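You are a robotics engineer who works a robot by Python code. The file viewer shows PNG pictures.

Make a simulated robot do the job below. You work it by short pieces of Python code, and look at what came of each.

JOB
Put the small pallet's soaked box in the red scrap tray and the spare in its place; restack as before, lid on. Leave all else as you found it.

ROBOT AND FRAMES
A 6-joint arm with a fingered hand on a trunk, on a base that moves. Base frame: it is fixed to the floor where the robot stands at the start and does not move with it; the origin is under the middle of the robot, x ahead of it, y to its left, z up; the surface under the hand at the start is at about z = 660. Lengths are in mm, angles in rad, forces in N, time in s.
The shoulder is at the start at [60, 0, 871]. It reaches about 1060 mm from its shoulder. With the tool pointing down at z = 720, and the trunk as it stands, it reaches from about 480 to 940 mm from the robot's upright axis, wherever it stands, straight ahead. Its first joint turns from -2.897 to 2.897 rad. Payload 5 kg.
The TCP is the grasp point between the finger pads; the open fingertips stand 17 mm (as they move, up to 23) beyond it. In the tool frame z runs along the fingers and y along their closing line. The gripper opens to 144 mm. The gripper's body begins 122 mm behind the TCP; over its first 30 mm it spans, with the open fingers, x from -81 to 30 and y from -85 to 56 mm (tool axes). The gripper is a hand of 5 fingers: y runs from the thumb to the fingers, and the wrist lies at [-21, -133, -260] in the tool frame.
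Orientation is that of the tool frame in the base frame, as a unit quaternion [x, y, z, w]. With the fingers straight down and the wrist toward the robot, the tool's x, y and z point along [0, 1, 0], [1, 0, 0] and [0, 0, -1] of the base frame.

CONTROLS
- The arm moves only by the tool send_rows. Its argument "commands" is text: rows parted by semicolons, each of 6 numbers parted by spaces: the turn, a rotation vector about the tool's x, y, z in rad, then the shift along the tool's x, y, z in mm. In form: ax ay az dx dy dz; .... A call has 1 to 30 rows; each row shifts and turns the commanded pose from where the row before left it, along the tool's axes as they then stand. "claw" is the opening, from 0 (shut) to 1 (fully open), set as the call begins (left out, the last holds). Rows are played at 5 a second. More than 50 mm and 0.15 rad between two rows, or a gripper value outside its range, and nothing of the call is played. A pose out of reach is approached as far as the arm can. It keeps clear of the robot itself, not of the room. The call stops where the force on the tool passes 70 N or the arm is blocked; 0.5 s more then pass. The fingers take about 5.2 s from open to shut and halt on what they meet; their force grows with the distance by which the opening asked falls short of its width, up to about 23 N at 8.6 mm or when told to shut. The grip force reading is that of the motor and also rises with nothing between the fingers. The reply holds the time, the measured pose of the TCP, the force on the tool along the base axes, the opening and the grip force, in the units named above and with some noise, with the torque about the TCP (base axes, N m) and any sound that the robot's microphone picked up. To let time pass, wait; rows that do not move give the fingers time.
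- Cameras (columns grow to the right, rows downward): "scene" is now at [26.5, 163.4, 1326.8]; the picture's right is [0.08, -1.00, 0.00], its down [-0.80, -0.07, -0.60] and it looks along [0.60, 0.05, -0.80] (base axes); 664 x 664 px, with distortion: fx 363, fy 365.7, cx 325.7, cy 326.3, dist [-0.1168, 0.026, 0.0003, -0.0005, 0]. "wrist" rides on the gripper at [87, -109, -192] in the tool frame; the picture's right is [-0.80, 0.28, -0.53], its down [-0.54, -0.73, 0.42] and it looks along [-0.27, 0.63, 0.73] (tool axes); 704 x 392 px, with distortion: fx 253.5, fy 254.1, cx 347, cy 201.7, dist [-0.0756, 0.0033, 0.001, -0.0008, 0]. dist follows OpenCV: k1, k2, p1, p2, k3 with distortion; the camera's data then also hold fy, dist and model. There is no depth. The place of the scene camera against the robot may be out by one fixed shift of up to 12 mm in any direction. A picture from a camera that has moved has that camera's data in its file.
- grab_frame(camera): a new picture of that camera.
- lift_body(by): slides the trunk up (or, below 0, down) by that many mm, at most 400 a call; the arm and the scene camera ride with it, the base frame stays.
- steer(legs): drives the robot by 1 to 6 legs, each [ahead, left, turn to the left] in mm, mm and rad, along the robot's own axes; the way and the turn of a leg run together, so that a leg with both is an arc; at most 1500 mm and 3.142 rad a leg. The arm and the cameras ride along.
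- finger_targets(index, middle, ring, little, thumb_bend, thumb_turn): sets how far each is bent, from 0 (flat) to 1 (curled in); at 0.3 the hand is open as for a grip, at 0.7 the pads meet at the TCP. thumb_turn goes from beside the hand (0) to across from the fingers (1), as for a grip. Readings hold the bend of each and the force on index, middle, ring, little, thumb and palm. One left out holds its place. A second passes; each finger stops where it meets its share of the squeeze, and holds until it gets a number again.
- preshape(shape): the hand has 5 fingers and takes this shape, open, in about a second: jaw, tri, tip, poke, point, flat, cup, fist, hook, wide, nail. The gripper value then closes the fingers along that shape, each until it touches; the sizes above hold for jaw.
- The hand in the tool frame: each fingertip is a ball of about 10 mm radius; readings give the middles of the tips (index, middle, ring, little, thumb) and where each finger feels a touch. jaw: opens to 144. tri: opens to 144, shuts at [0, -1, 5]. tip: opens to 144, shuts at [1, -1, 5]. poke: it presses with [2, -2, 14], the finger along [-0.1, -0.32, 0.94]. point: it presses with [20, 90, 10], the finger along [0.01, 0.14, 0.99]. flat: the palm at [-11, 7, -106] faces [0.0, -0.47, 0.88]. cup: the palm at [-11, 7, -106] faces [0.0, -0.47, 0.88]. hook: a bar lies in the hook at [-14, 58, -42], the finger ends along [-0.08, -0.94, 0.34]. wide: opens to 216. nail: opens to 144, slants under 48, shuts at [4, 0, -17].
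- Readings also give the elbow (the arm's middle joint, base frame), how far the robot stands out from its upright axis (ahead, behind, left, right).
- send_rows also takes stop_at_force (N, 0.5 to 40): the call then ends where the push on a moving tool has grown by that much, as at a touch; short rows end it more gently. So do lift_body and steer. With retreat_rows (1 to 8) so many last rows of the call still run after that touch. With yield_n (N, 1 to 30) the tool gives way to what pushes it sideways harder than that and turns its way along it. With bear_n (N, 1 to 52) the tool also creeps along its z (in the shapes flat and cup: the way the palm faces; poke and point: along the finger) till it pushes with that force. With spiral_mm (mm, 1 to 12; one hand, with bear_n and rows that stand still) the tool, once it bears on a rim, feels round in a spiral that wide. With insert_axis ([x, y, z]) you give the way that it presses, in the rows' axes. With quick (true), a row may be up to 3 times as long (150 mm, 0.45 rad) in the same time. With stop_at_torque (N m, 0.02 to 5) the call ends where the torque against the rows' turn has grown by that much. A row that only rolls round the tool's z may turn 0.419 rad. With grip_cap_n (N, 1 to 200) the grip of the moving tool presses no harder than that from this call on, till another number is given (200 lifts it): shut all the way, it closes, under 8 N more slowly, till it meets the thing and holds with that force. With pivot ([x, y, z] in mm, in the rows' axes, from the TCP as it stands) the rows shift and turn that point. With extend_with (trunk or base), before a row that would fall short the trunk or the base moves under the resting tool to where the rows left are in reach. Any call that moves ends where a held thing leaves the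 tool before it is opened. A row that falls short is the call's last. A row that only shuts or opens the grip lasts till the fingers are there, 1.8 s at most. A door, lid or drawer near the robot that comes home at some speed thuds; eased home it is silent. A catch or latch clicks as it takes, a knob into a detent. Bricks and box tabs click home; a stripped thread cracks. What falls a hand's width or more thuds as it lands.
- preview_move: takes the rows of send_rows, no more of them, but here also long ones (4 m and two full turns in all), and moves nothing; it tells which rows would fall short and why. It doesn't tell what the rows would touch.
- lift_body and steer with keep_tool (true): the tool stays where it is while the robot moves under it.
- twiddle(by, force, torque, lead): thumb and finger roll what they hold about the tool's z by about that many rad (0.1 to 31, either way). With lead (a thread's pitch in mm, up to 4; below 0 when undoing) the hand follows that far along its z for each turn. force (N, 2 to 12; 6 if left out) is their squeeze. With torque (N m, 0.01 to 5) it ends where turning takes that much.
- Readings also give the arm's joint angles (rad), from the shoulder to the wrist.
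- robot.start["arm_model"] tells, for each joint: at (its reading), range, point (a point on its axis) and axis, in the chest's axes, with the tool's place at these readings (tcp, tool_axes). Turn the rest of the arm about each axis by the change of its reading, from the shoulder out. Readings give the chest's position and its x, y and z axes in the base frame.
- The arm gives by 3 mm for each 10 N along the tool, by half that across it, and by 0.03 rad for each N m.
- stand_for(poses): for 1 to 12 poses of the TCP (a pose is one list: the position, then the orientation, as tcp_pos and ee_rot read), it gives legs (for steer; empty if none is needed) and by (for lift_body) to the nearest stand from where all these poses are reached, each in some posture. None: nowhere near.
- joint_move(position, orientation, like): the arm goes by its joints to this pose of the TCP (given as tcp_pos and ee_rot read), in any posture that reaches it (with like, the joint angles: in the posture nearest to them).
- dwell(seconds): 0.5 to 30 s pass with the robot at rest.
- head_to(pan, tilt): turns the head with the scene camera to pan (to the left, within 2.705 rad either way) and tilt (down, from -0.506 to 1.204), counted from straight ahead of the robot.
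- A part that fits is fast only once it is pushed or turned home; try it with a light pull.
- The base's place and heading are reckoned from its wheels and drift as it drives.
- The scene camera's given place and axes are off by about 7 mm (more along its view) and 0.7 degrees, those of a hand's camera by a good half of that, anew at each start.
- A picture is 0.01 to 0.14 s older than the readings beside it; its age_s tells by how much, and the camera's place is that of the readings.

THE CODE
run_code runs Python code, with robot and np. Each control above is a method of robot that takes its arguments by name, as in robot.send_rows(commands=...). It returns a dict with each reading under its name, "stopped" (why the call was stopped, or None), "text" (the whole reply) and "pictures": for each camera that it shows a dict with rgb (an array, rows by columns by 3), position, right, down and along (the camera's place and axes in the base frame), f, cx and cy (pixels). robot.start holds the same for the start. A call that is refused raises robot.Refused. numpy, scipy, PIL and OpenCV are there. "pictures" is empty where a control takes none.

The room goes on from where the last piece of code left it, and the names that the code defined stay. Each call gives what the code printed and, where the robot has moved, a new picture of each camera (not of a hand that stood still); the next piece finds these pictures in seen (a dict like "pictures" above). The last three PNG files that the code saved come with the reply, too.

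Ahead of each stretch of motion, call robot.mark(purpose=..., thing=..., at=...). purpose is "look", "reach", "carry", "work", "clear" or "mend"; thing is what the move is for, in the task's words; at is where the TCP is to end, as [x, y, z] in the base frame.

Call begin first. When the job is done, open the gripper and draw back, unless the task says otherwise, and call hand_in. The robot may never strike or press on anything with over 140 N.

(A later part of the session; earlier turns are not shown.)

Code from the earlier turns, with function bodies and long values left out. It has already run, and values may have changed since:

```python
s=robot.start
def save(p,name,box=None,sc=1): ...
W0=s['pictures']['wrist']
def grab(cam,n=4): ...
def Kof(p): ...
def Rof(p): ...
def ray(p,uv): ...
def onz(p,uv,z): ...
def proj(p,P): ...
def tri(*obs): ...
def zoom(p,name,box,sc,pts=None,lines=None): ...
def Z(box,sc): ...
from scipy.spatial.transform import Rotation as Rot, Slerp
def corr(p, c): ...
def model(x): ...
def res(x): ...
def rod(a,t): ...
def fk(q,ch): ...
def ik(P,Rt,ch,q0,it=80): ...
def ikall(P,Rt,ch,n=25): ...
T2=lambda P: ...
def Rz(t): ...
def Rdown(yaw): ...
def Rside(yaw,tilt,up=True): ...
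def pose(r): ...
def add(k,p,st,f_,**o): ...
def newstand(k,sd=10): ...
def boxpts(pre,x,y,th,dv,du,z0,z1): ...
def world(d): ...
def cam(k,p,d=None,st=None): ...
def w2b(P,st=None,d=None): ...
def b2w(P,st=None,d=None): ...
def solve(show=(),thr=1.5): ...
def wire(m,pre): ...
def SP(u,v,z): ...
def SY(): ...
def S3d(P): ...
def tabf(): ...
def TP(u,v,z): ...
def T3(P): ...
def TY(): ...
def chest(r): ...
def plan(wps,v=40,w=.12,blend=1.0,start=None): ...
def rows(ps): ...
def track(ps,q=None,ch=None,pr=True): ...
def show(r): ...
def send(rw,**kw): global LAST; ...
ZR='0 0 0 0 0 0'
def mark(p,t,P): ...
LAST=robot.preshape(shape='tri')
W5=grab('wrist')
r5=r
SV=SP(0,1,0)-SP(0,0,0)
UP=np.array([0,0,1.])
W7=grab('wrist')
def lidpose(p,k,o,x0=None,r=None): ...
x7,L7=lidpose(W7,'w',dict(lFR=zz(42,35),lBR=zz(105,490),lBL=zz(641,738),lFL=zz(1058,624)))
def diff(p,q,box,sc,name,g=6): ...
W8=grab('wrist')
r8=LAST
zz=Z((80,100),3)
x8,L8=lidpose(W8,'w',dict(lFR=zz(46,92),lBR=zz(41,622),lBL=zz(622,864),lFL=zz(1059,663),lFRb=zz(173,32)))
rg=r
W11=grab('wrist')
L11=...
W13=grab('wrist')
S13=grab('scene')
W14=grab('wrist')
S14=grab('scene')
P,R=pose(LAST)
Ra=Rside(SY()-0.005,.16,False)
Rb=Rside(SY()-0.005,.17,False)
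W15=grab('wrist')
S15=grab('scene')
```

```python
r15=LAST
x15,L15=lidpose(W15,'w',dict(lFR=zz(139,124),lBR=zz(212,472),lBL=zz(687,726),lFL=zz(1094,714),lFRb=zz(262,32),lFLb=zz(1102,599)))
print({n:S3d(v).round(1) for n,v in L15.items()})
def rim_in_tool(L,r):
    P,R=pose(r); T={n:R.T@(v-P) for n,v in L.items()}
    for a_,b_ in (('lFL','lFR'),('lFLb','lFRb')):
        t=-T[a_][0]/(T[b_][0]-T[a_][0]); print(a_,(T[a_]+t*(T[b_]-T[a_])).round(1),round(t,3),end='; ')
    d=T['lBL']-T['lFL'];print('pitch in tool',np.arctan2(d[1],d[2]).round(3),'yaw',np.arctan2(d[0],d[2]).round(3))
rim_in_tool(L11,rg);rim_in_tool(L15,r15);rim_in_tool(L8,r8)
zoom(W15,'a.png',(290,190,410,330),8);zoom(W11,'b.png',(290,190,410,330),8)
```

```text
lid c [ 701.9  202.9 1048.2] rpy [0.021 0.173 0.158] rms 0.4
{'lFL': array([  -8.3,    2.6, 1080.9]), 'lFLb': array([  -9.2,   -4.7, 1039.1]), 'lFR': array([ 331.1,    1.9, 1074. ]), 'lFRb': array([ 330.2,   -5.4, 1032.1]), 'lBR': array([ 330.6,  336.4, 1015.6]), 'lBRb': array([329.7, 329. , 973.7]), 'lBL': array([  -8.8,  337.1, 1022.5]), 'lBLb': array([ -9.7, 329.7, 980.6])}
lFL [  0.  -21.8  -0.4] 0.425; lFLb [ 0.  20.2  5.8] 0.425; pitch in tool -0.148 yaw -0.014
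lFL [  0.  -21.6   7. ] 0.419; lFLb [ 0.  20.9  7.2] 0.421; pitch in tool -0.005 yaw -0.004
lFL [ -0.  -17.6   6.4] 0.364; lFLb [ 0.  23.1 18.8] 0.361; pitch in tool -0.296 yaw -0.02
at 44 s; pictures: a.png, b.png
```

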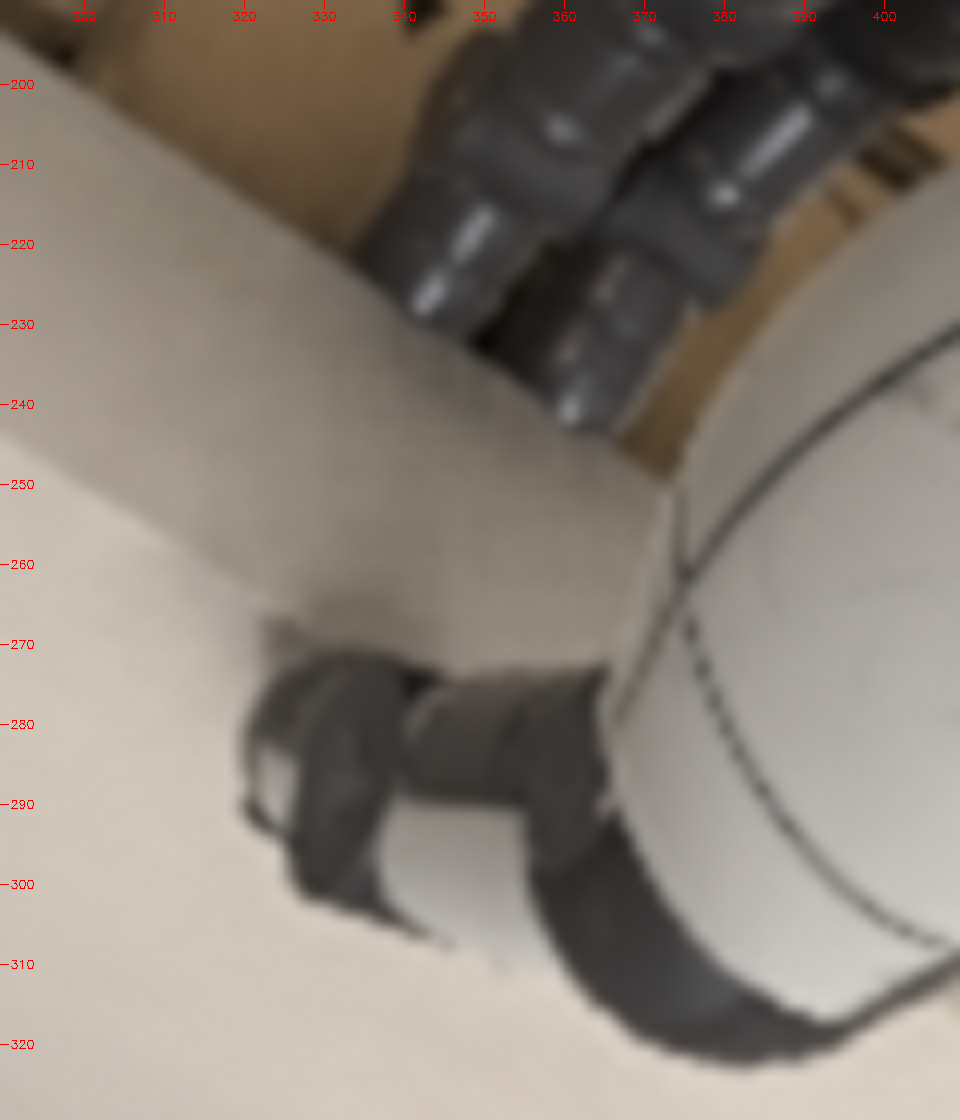

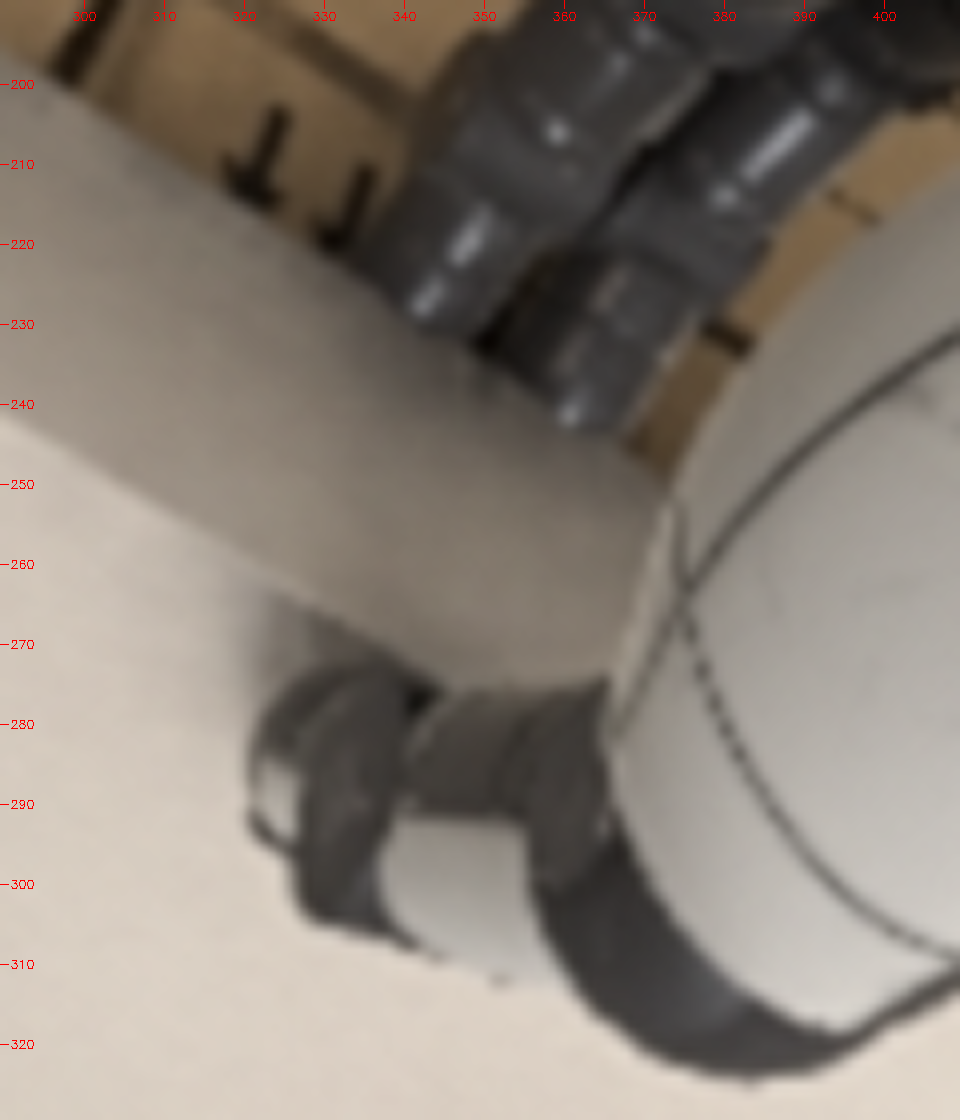

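```python
P,R=pose(LAST)
def pitch(R,a): return R@rod([1,0,0],-a)   # palm-up hand: +a tips the tool's z downward
print(R[:,2],pitch(R,.05)[:,2])
r=send(rows(plan([(P-1*SV+14*UP,pitch(R,.05),3)],blend=0))+[ZR]*2)
W16=grab('wrist');S16=grab('scene')
zoom(W16,'a.png',(80,100,480,392),3);zoom(S16,'c.png',(335,185,585,410),5)
```

```text
[ 0.973  0.151 -0.177] [ 0.963  0.149 -0.226]
t 45.2 stop None tcp [ 523.2  203.2 1074.3] S [ 133.    -6.9 1074.3] F [3.0, 0.0, -0.6] M [0.05, 0.04, -0.01] gap 36.4 grip 23.1 ff [11.4, 10.5, 0.1, 0.0, 21.6, 0.1]
    mean force [2.57, 0.23, -1.71]
    touch [[12.2, 20.4, 3.9], [-12.3, 20.7, 3.9], None, None, [1.4, -22.5, 3.9]]
    joints allow a turn about the tool's z of [3.491, -0.524]
at 45 s; pictures: scene, wrist, a.png, c.png
```

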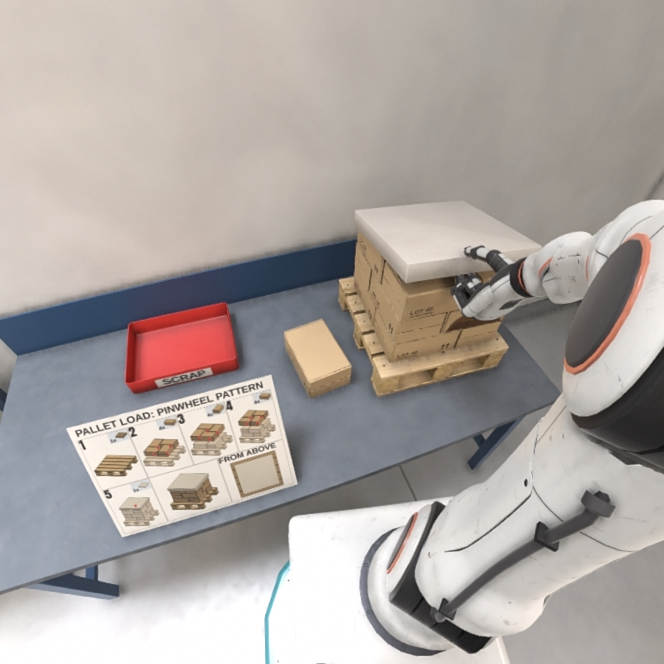

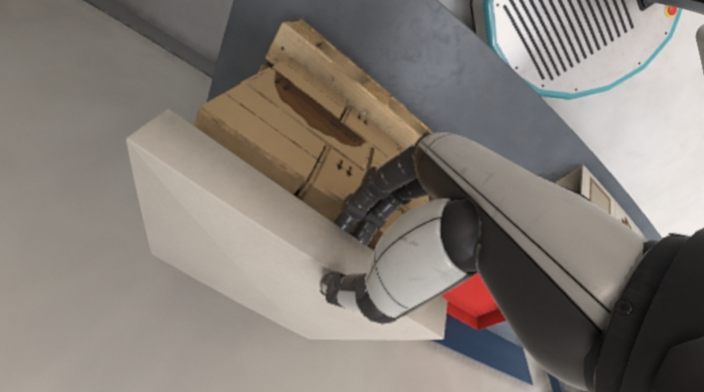

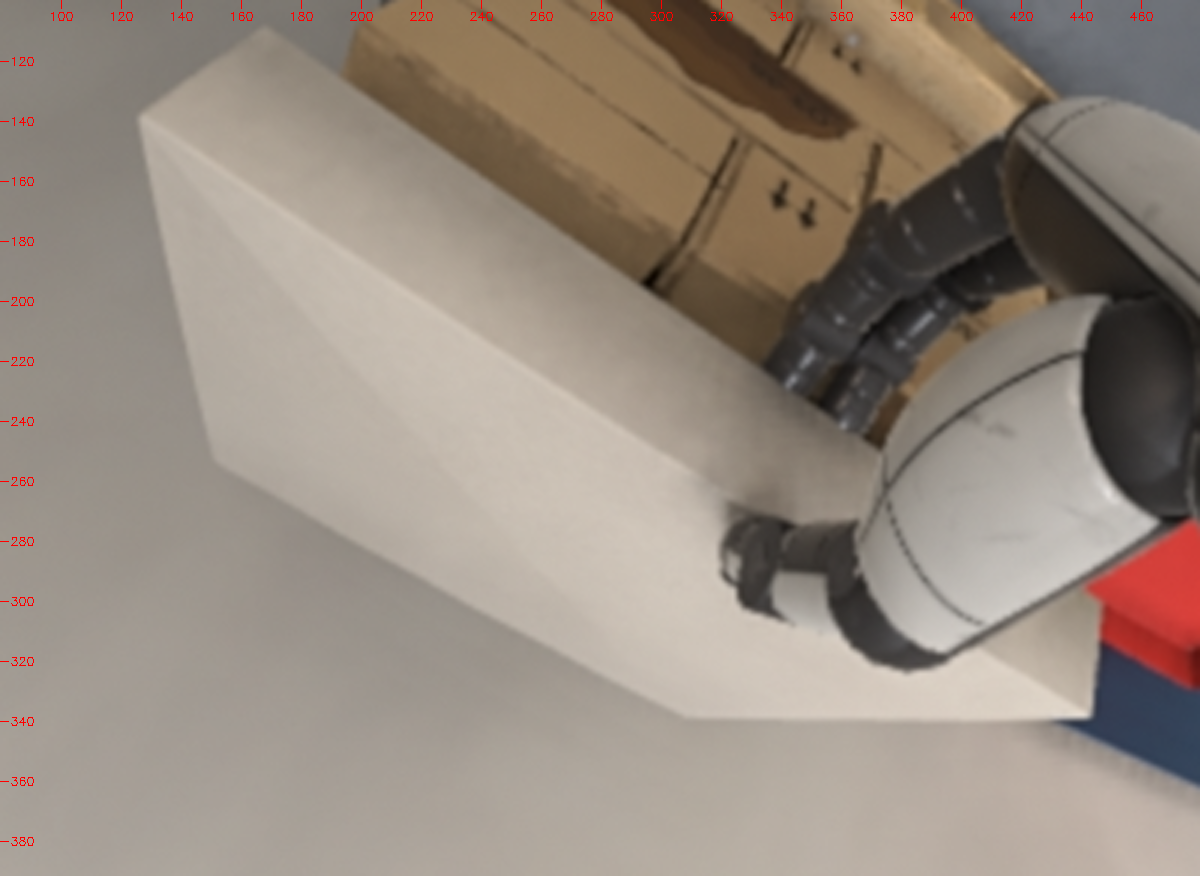

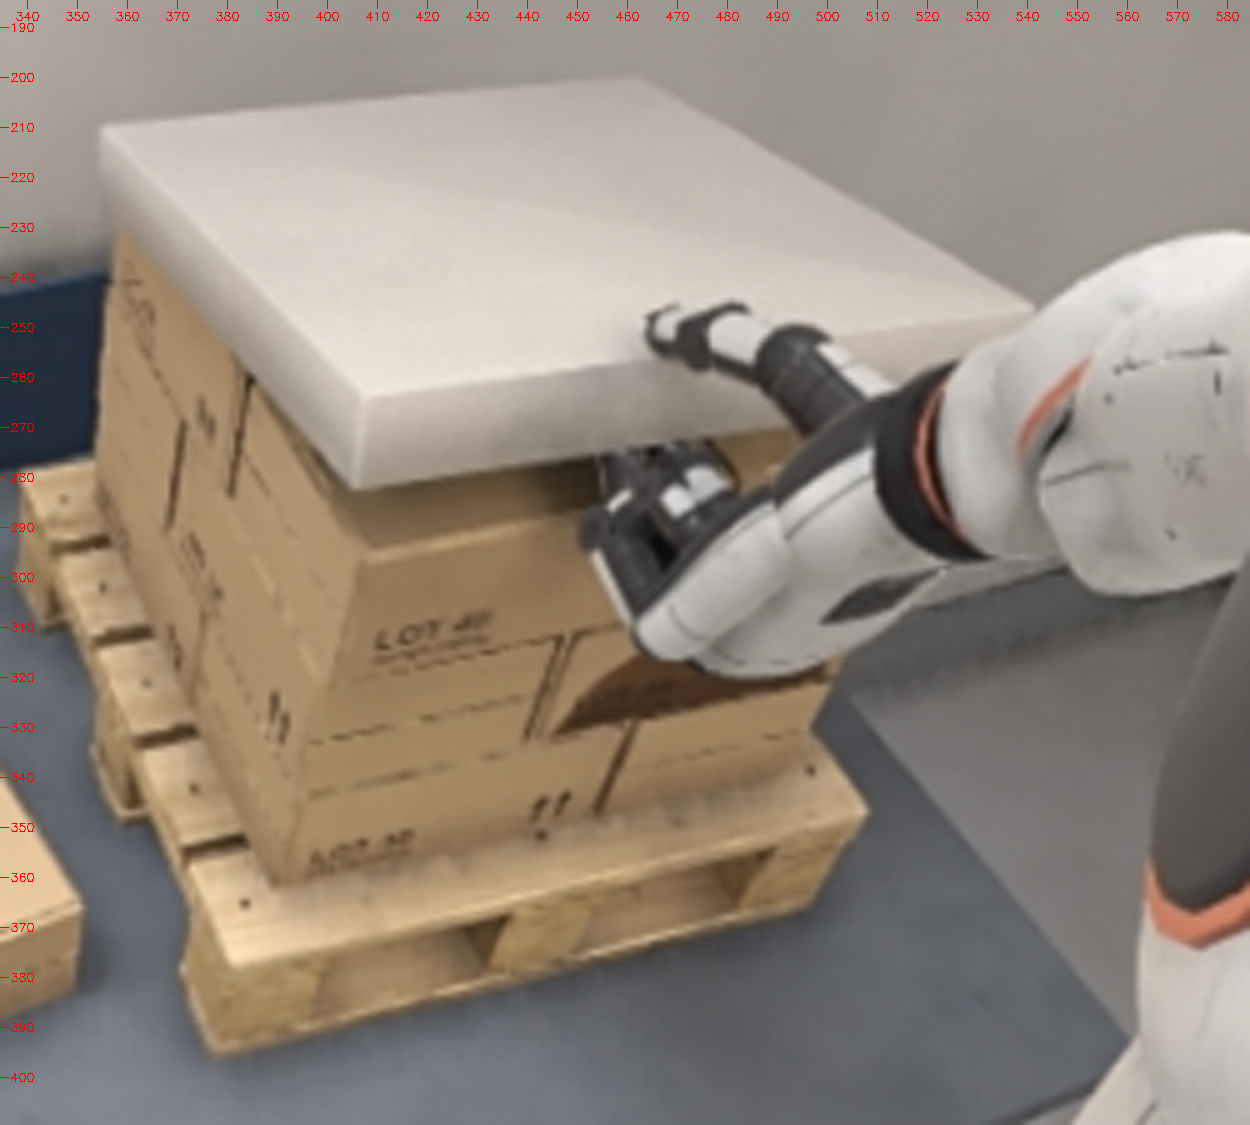

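```python
r16=LAST
x16,L16=lidpose(W16,'w',dict(lFR=zz(138,117),lBR=zz(214,461),lBL=zz(687,717),lFL=zz(1093,717),lFRb=zz(264,25),lFLb=zz(1101,602)),x15); rim_in_tool(L16,r16)
P,R=pose(LAST)
mark('carry','lid',P+12*SV+12*UP)
r=send(rows(plan([(P+12*SV,R,4),(P+12*SV+12*UP,pitch(R,-.25),4)],w=.035,blend=.5))+[ZR]*2)
W17=grab('wrist');S17=grab('scene');r17=r
zoom(W17,'a.png',(80,100,480,392),3);zoom(S17,'c.png',(335,165,585,410),5)
```

```text
lid c [ 700.2  201.3 1056.6] rpy [0.024 0.218 0.151] rms 0.34
lFL [  0.  -21.2   5. ] 0.416; lFLb [ 0.  21.4  4.4] 0.419; pitch in tool 0.015 yaw -0.0
t 48.3 stop None tcp [ 534.9  204.6 1087.3] S [ 133.5    4.8 1087.3] F [6.3, 0.4, -1.2] M [0.14, -0.31, 0.01] gap 25.7 grip 23.0 ff [15.3, 3.1, 0.1, 0.1, 17.7, 0.0]
    mean force [6.11, 0.84, -1.65]
    touch [[14.3, 26.8, -13.1], [-12.0, 27.8, -13.2], None, None, [-1.7, -14.0, 0.2]]
    joints allow a turn about the tool's z of [2.793, -0.349]
at 48 s; pictures: scene, wrist, a.png, c.png
```

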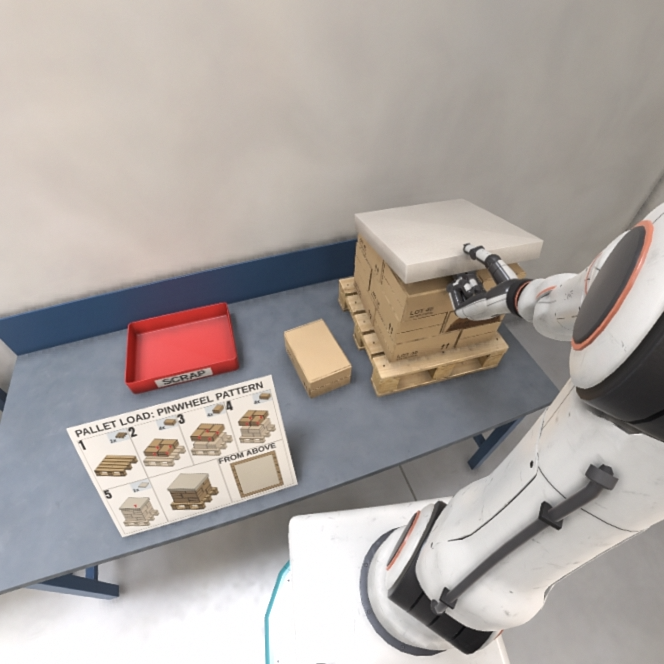

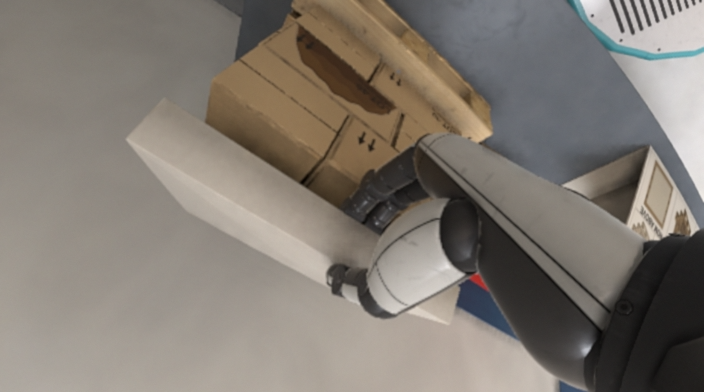

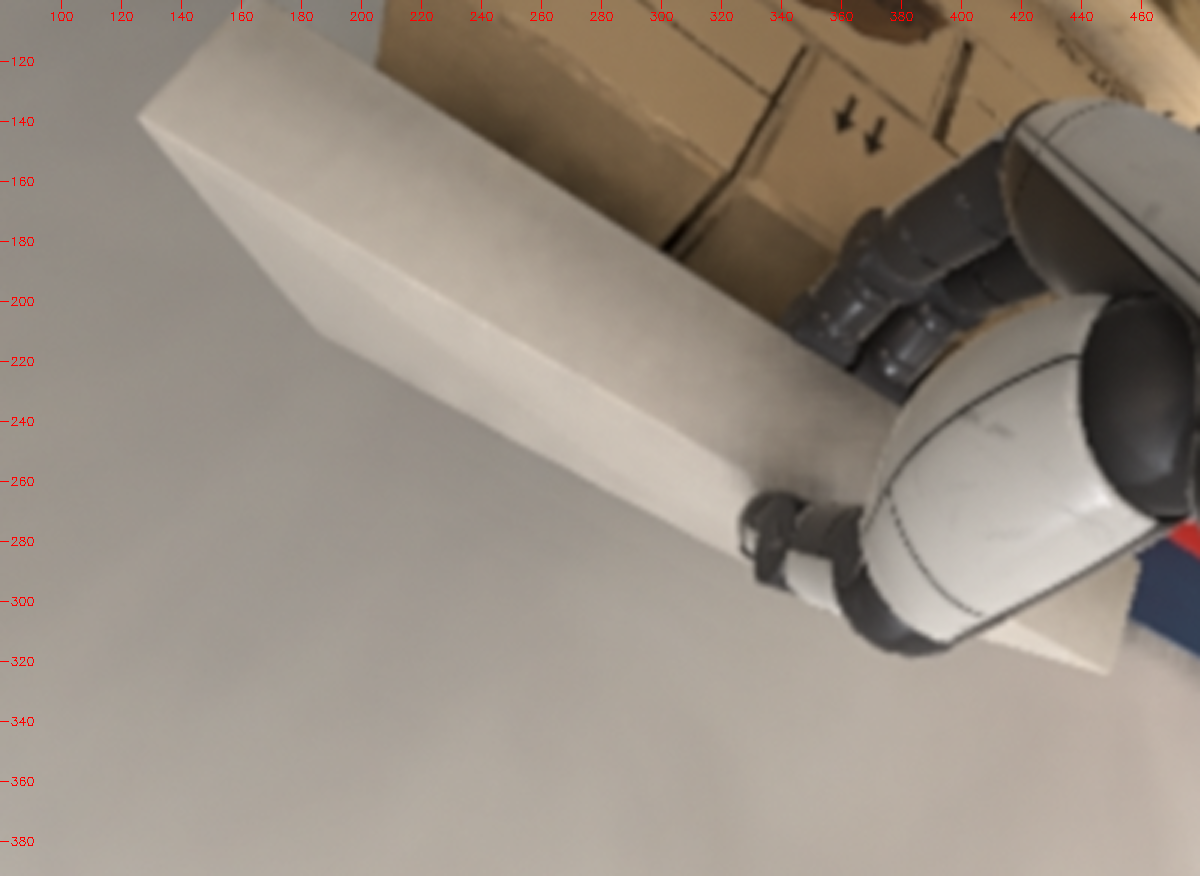

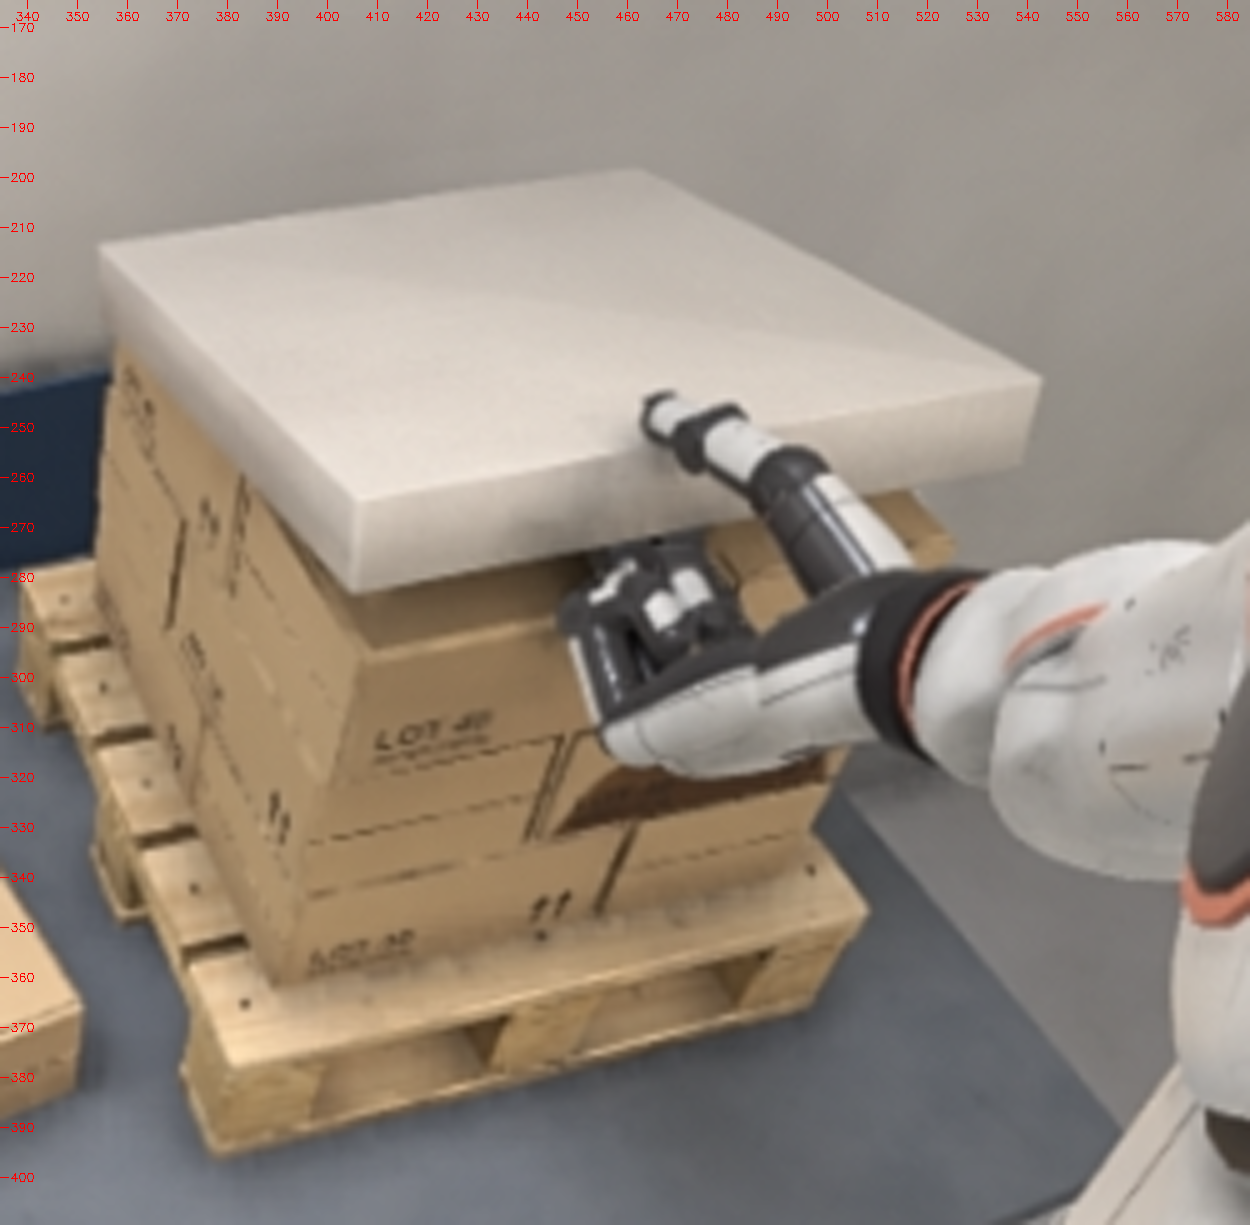

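```python
print(LAST['fingertips'])
Rt=Rside(SY()-0.005,.35,False); Pt=SP(140,-1.5,1082)
mark('mend','lid',Pt)
r=send(rows(plan([(Pt,Rt,4)],w=.04,blend=.5))+[ZR]*1,claw=.385)
print(r['fingertips'])
W18=grab('wrist');S18=grab('scene');r18=r
zoom(W18,'a.png',(80,100,480,392),3);zoom(S18,'c.png',(335,165,585,410),5);zoom(W18,'b.png',(290,190,410,330),8)
```

```text
[[11.8, 21.3, 5.6], [-12.0, 14.9, 2.9], [-35.9, -6.2, -92.4], [-53.0, -7.2, -99.7], [-1.1, -21.6, 3.4]]
t 52.3 stop None tcp [ 527.7  196.6 1080.6] S [ 140.3   -3.5 1080.6] F [0.4, -0.6, -1.1] M [0.01, 0.0, 0.01] gap 56.8 grip 0.0 ff [0.0, 0.5, 0.0, 0.0, 0.1, 0.1]
    touch [None, [-12.9, 27.9, 4.1], None, None, None]
    joints allow a turn about the tool's z of [3.316, -0.698]
[[12.1, 37.9, 4.3], [-13.5, 37.0, 4.9], [-36.9, -9.6, -78.7], [-51.7, -11.8, -87.8], [0.0, -39.0, 3.9]]
at 52 s; pictures: scene, wrist, a.png, c.png, b.png
```

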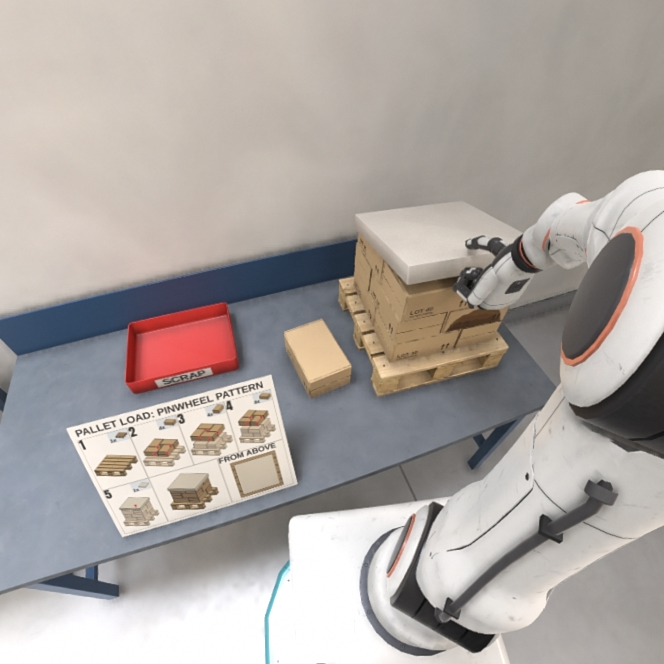

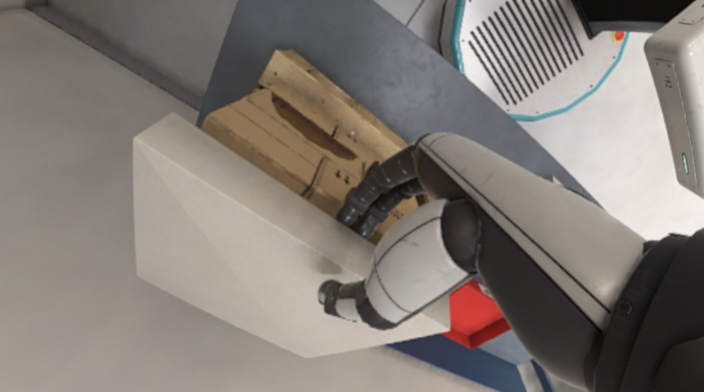

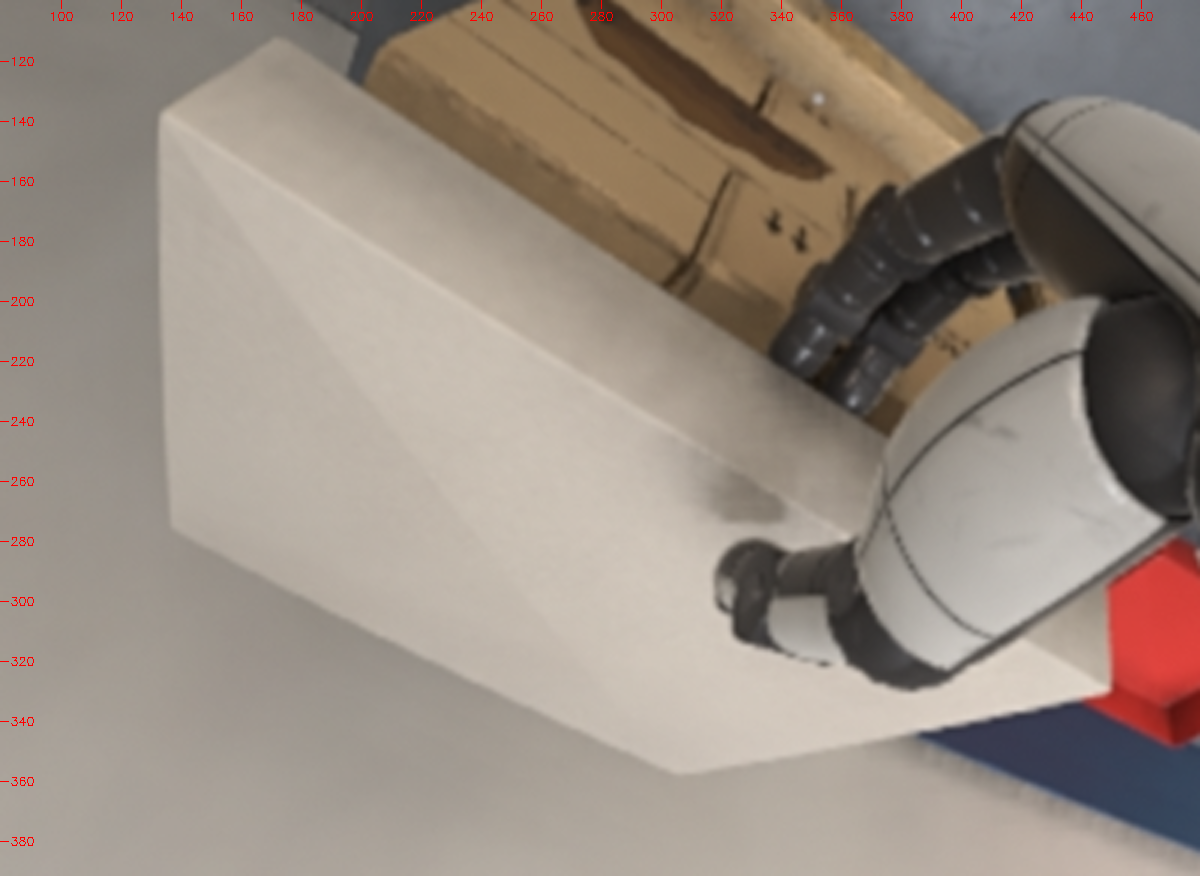

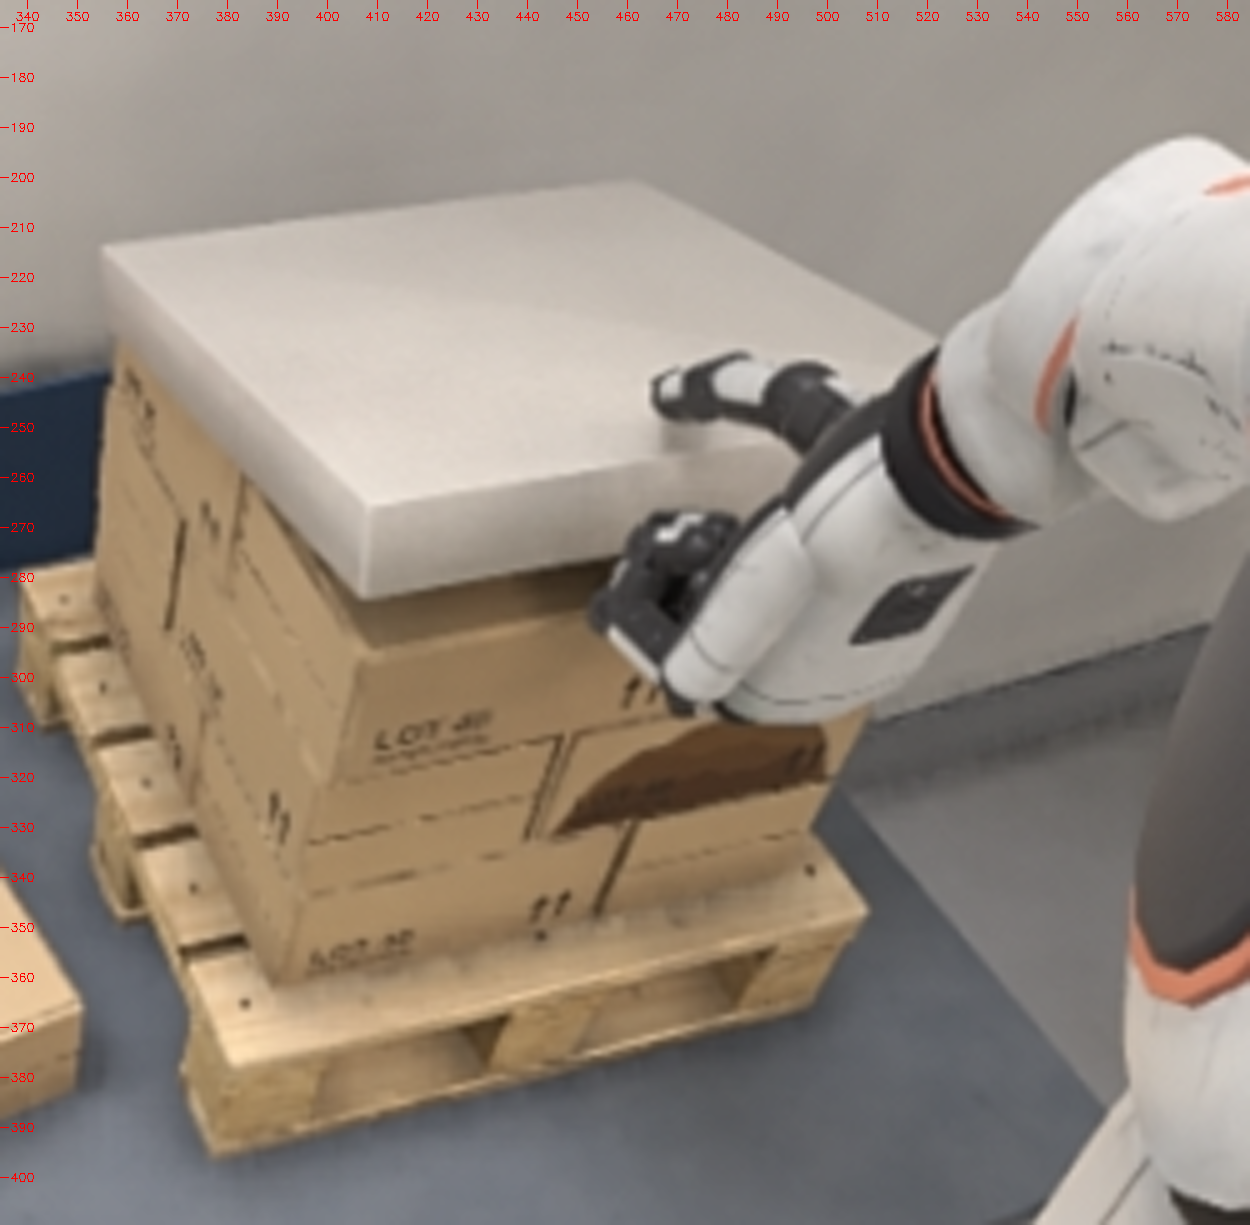

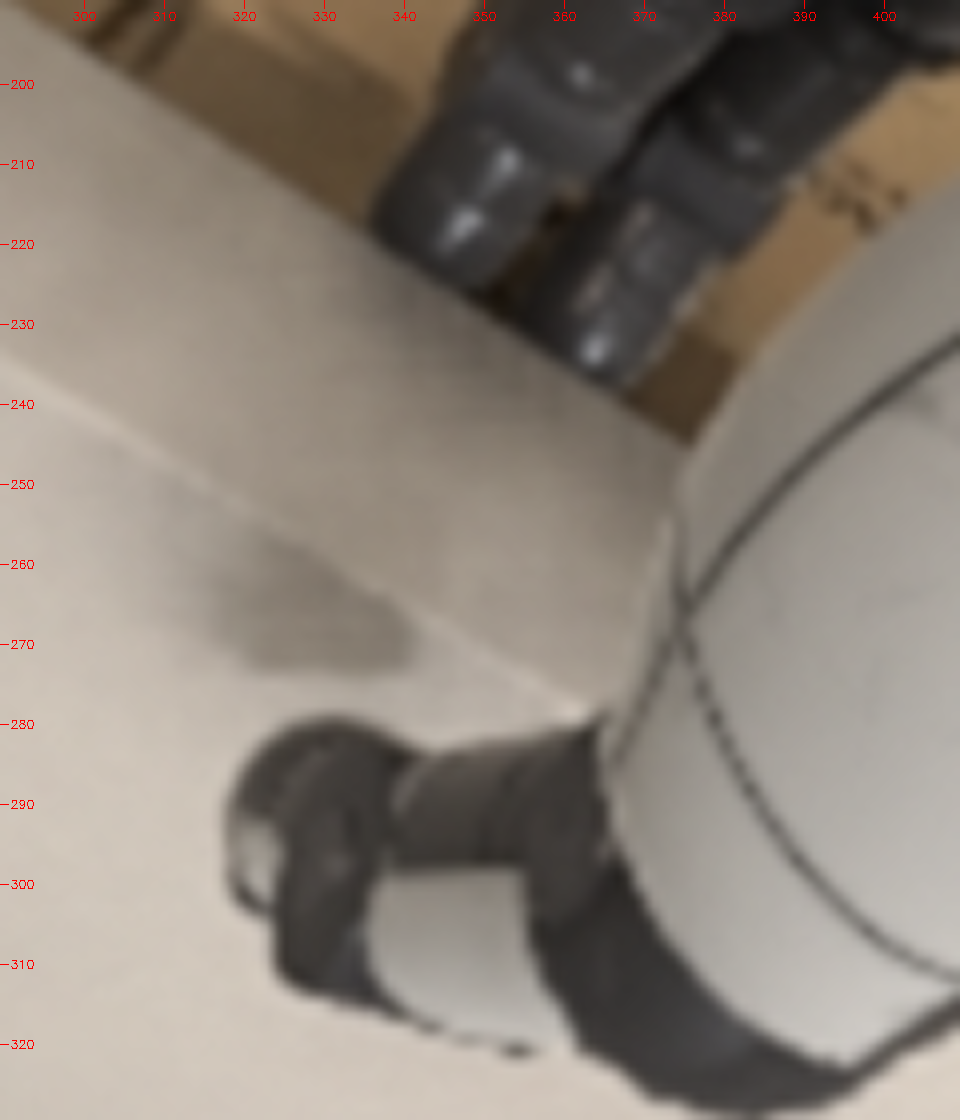

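```python
x18,L18=lidpose(W18,'w',dict(lFR=zz(160,114),lBR=zz(172,528),lBL=zz(679,775),lFL=zz(1111,692),lFRb=zz(277,36),lFLb=zz(1106,583)),x15); rim_in_tool(L18,r18)
print({n:S3d(v).round(1) for n,v in L18.items()})
# noise-free camera in the tool frame (mean over the readings)
cs=[(pose(r_),W) for r_,W in [(s,W0),(r5,W5),(rg,W11),(r15,W15),(r16,W16),(r17,W17),(r18,W18),(r8,W8)]]
tp=np.array([R.T@(W['position']-P) for (P,R),W in cs]); print(tp.round(1))
RC=Rot.from_matrix([Rof(W)@R for (P,R),W in cs]).mean().as_matrix(); print(RC)
```

```text
lid c [ 700.6  199.7 1052.6] rpy [0.002 0.239 0.16 ] rms 0.27
lFL [  0.  -13.6   1.6] 0.428; lFLb [ 0.  28.7  6.6] 0.429; pitch in tool -0.119 yaw -0.005
{'lFL': array([  -5.1,    2.3, 1093. ]), 'lFLb': array([  -5.2,   -7.8, 1051.6]), 'lFR': array([ 334.3,    3.3, 1092.5]), 'lFRb': array([ 334.3,   -6.7, 1051.1]), 'lBR': array([ 333.2,  333.2, 1012.2]), 'lBRb': array([333.2, 323.1, 970.9]), 'lBL': array([  -6.3,  332.1, 1012.7]), 'lBLb': array([ -6.3, 322.1, 971.4])}
[[  85.9 -107.4 -193.1]
 [  86.  -109.2 -191.6]
 [  86.8 -110.1 -190.8]
 [  87.9 -109.6 -190.2]
 [  89.4 -109.4 -190.9]
 [  89.7 -108.4 -190.2]
 [  88.  -108.4 -191.4]
 [  86.4 -110.1 -190.3]]
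[[-0.796  0.283 -0.535]
 [-0.542 -0.726  0.423]
 [-0.268  0.627  0.732]]
at 52 s; pictures: none, as the robot has not moved
```

```python
print([robot.grab_frame(camera='wrist')['pictures']['wrist']['position'] for i in range(4)])
CT=np.array([87.3,-109,-191.7])
def wpose(W):
    R=Rof(W).T@RC; return W['position']-R@CT,R
def rim_in_tool(L,W):
    P,R=wpose(W); T={n:R.T@(v-P) for n,v in L.items()}
    for a_,b_ in (('lFL','lFR'),('lFLb','lFRb')):
        t=-T[a_][0]/(T[b_][0]-T[a_][0]); print(a_,(T[a_]+t*(T[b_]-T[a_])).round(1),round(t,3),end='; ')
    d=T['lBL']-T['lFL'];e=T['lFR']-T['lFL'];print('pitch in tool',np.arctan2(d[1],d[2]).round(3),'yaw',np.arctan2(d[0],d[2]).round(3),'roll',np.arctan2(e[1],e[0]).round(3))
for L,W in [(L7,W7),(L8,W8),(L11,W11),(L16,W16),(L18,W18)]: rim_in_tool(L,W)
P,R=pose(LAST)
r=send(['0 0 0 0 0 -1.8']*2)
W19=grab('wrist');zoom(W19,'a.png',(80,100,480,392),3)
```

```text
[array([ 401.5,   88.5, 1249.5]), array([ 401.5,   88.5, 1249.5]), array([ 401.5,   88.5, 1249.5]), array([ 401.5,   88.5, 1249.5])]
lFL [  0.  -21.8   5. ] 0.36; lFLb [ 0.  20.2 11.9] 0.36; pitch in tool -0.163 yaw -0.019 roll -0.006
lFL [  0.  -16.7   5.1] 0.361; lFLb [ 0.  23.9 17.5] 0.359; pitch in tool -0.296 yaw -0.019 roll -0.025
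lFL [  0.  -20.7  -1.3] 0.423; lFLb [ 0.  21.4  4.9] 0.423; pitch in tool -0.148 yaw -0.013 roll 0.0
lFL [  0.  -21.    4.4] 0.421; lFLb [ 0.  21.5  3.9] 0.424; pitch in tool 0.014 yaw 0.001 roll 0.025
lFL [  0.  -14.2   1.1] 0.432; lFLb [ 0.  28.   6.2] 0.432; pitch in tool -0.119 yaw -0.007 roll 0.005
t 52.9 stop None tcp [ 525.   194.7 1082.1] S [ 141.7   -6.5 1082.1] F [0.9, 0.6, -0.7] M [0.0, -0.02, 0.0] gap 55.7 grip 0.0 ff [0.2, 0.3, 0.0, 0.0, 0.1, 0.0]
    touch [None, [-12.0, 27.9, 5.4], None, None, None]
    joints allow a turn about the tool's z of [3.316, -0.698]
at 53 s; pictures: scene, wrist, a.png
```

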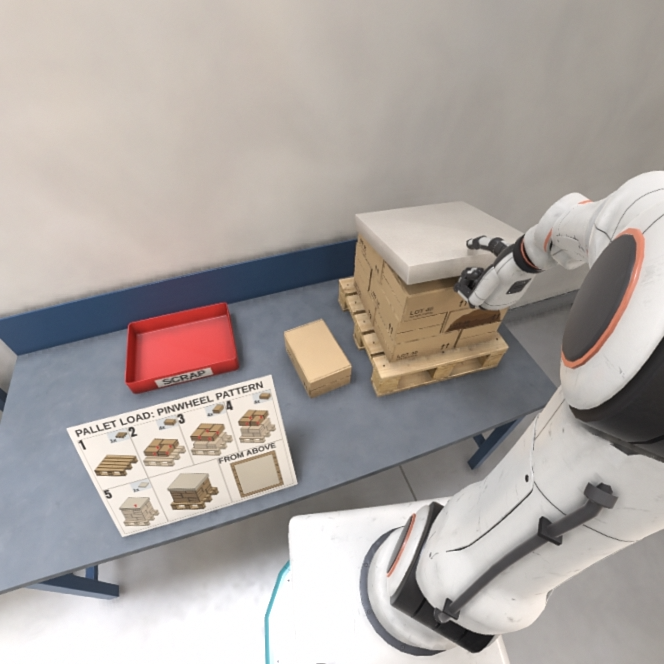

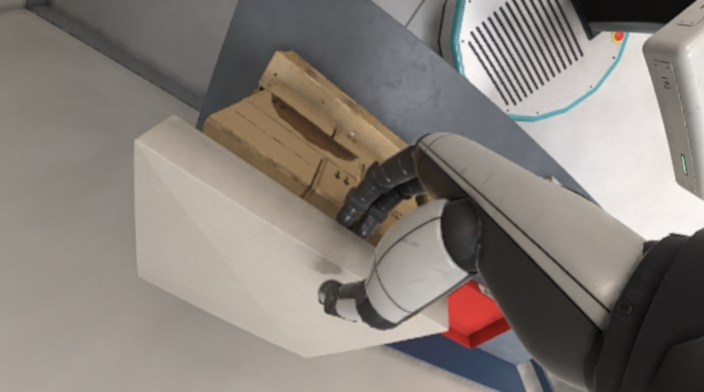

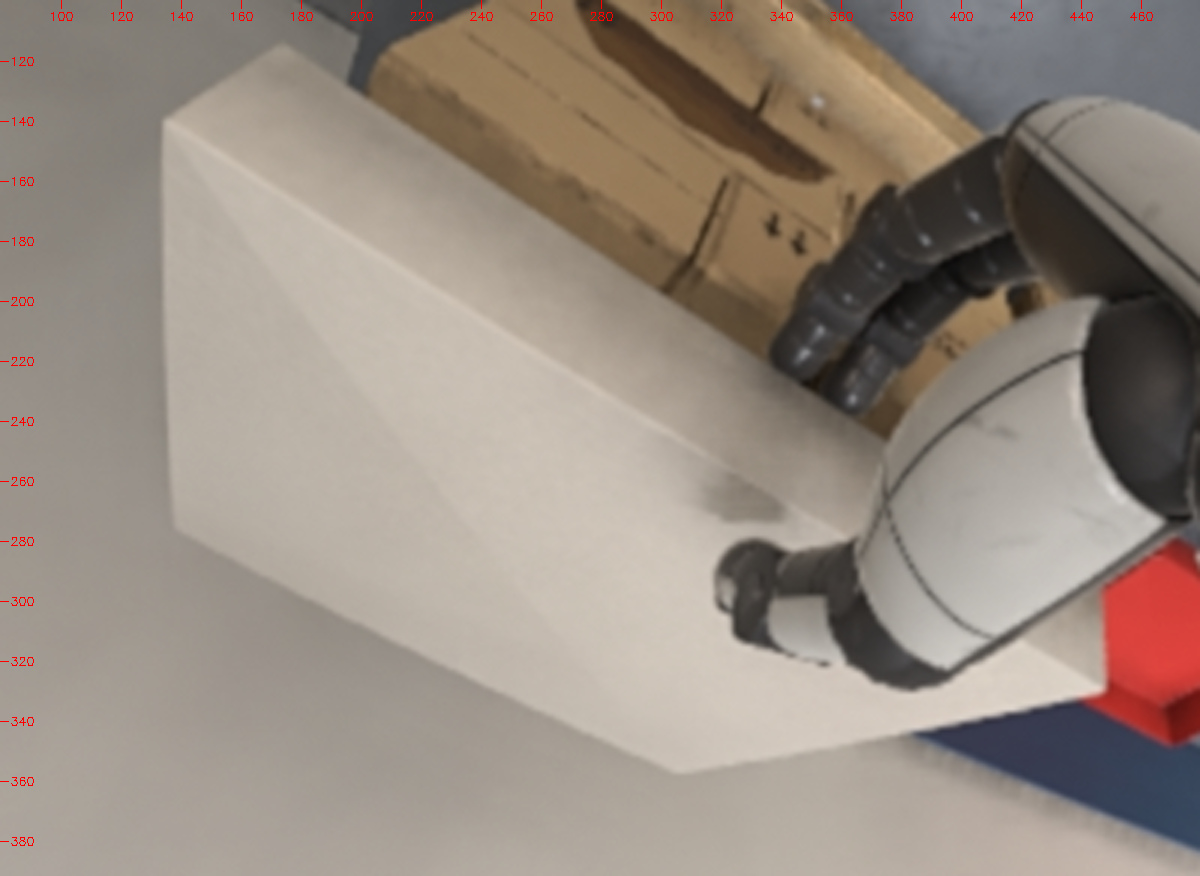

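```python
x19,L19=lidpose(W19,'w',dict(lFR=zz(163,121),lBR=zz(175,529),lBL=zz(679,774),lFL=zz(1106,691),lFRb=zz(282,43),lFLb=zz(1102,583)),x15); rim_in_tool(L19,W19)
r=send(['0 0 0 0 3.5 0.6']*2+[ZR]*11,claw=0); print(r['fingertips'])
W20=grab('wrist');zoom(W20,'a.png',(80,100,480,392),3)
if r['finger_gap']>36 and not r['stopped']:
    P,R=pose(LAST); mark('carry','lid',P+8*R[:,2])
    r=send(rows(plan([(P+8*R[:,2],R,4),(P+9*R[:,2],pitch(R,-.09),4)],w=.03,blend=.5))+[ZR]*2); print(r['fingertips'])
    W21=grab('wrist');S21=grab('scene');zoom(W21,'b.png',(80,100,480,392),3);zoom(S21,'c.png',(335,165,585,410),5)
```

```text
lid c [ 699.3  200.4 1053.1] rpy [0.002 0.239 0.161] rms 0.24
lFL [  0.  -13.6   3.8] 0.433; lFLb [ 0.  28.7  8.8] 0.434; pitch in tool -0.118 yaw -0.008 roll 0.004
t 55.7 stop None tcp [ 523.   194.2 1075.1] S [ 141.9   -8.5 1075.1] F [-0.4, 0.3, 0.6] M [-0.04, 0.19, 0.0] gap 35.6 grip 22.7 ff [10.5, 21.0, 0.0, 0.1, 15.9, 0.0]
    mean force [-0.15, 0.0, 0.12]
    touch [[14.6, 29.8, 15.7], [-9.0, 29.8, 16.3], None, None, [-0.2, -12.4, 4.5]]
    joints allow a turn about the tool's z of [3.316, -0.698]
[[10.8, 30.3, 4.1], [-13.2, 30.7, 5.1], [-36.5, -7.4, -91.7], [-52.3, -8.8, -100.1], [0.1, -19.6, 3.5]]
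at 56 s; pictures: scene, wrist, a.png
```

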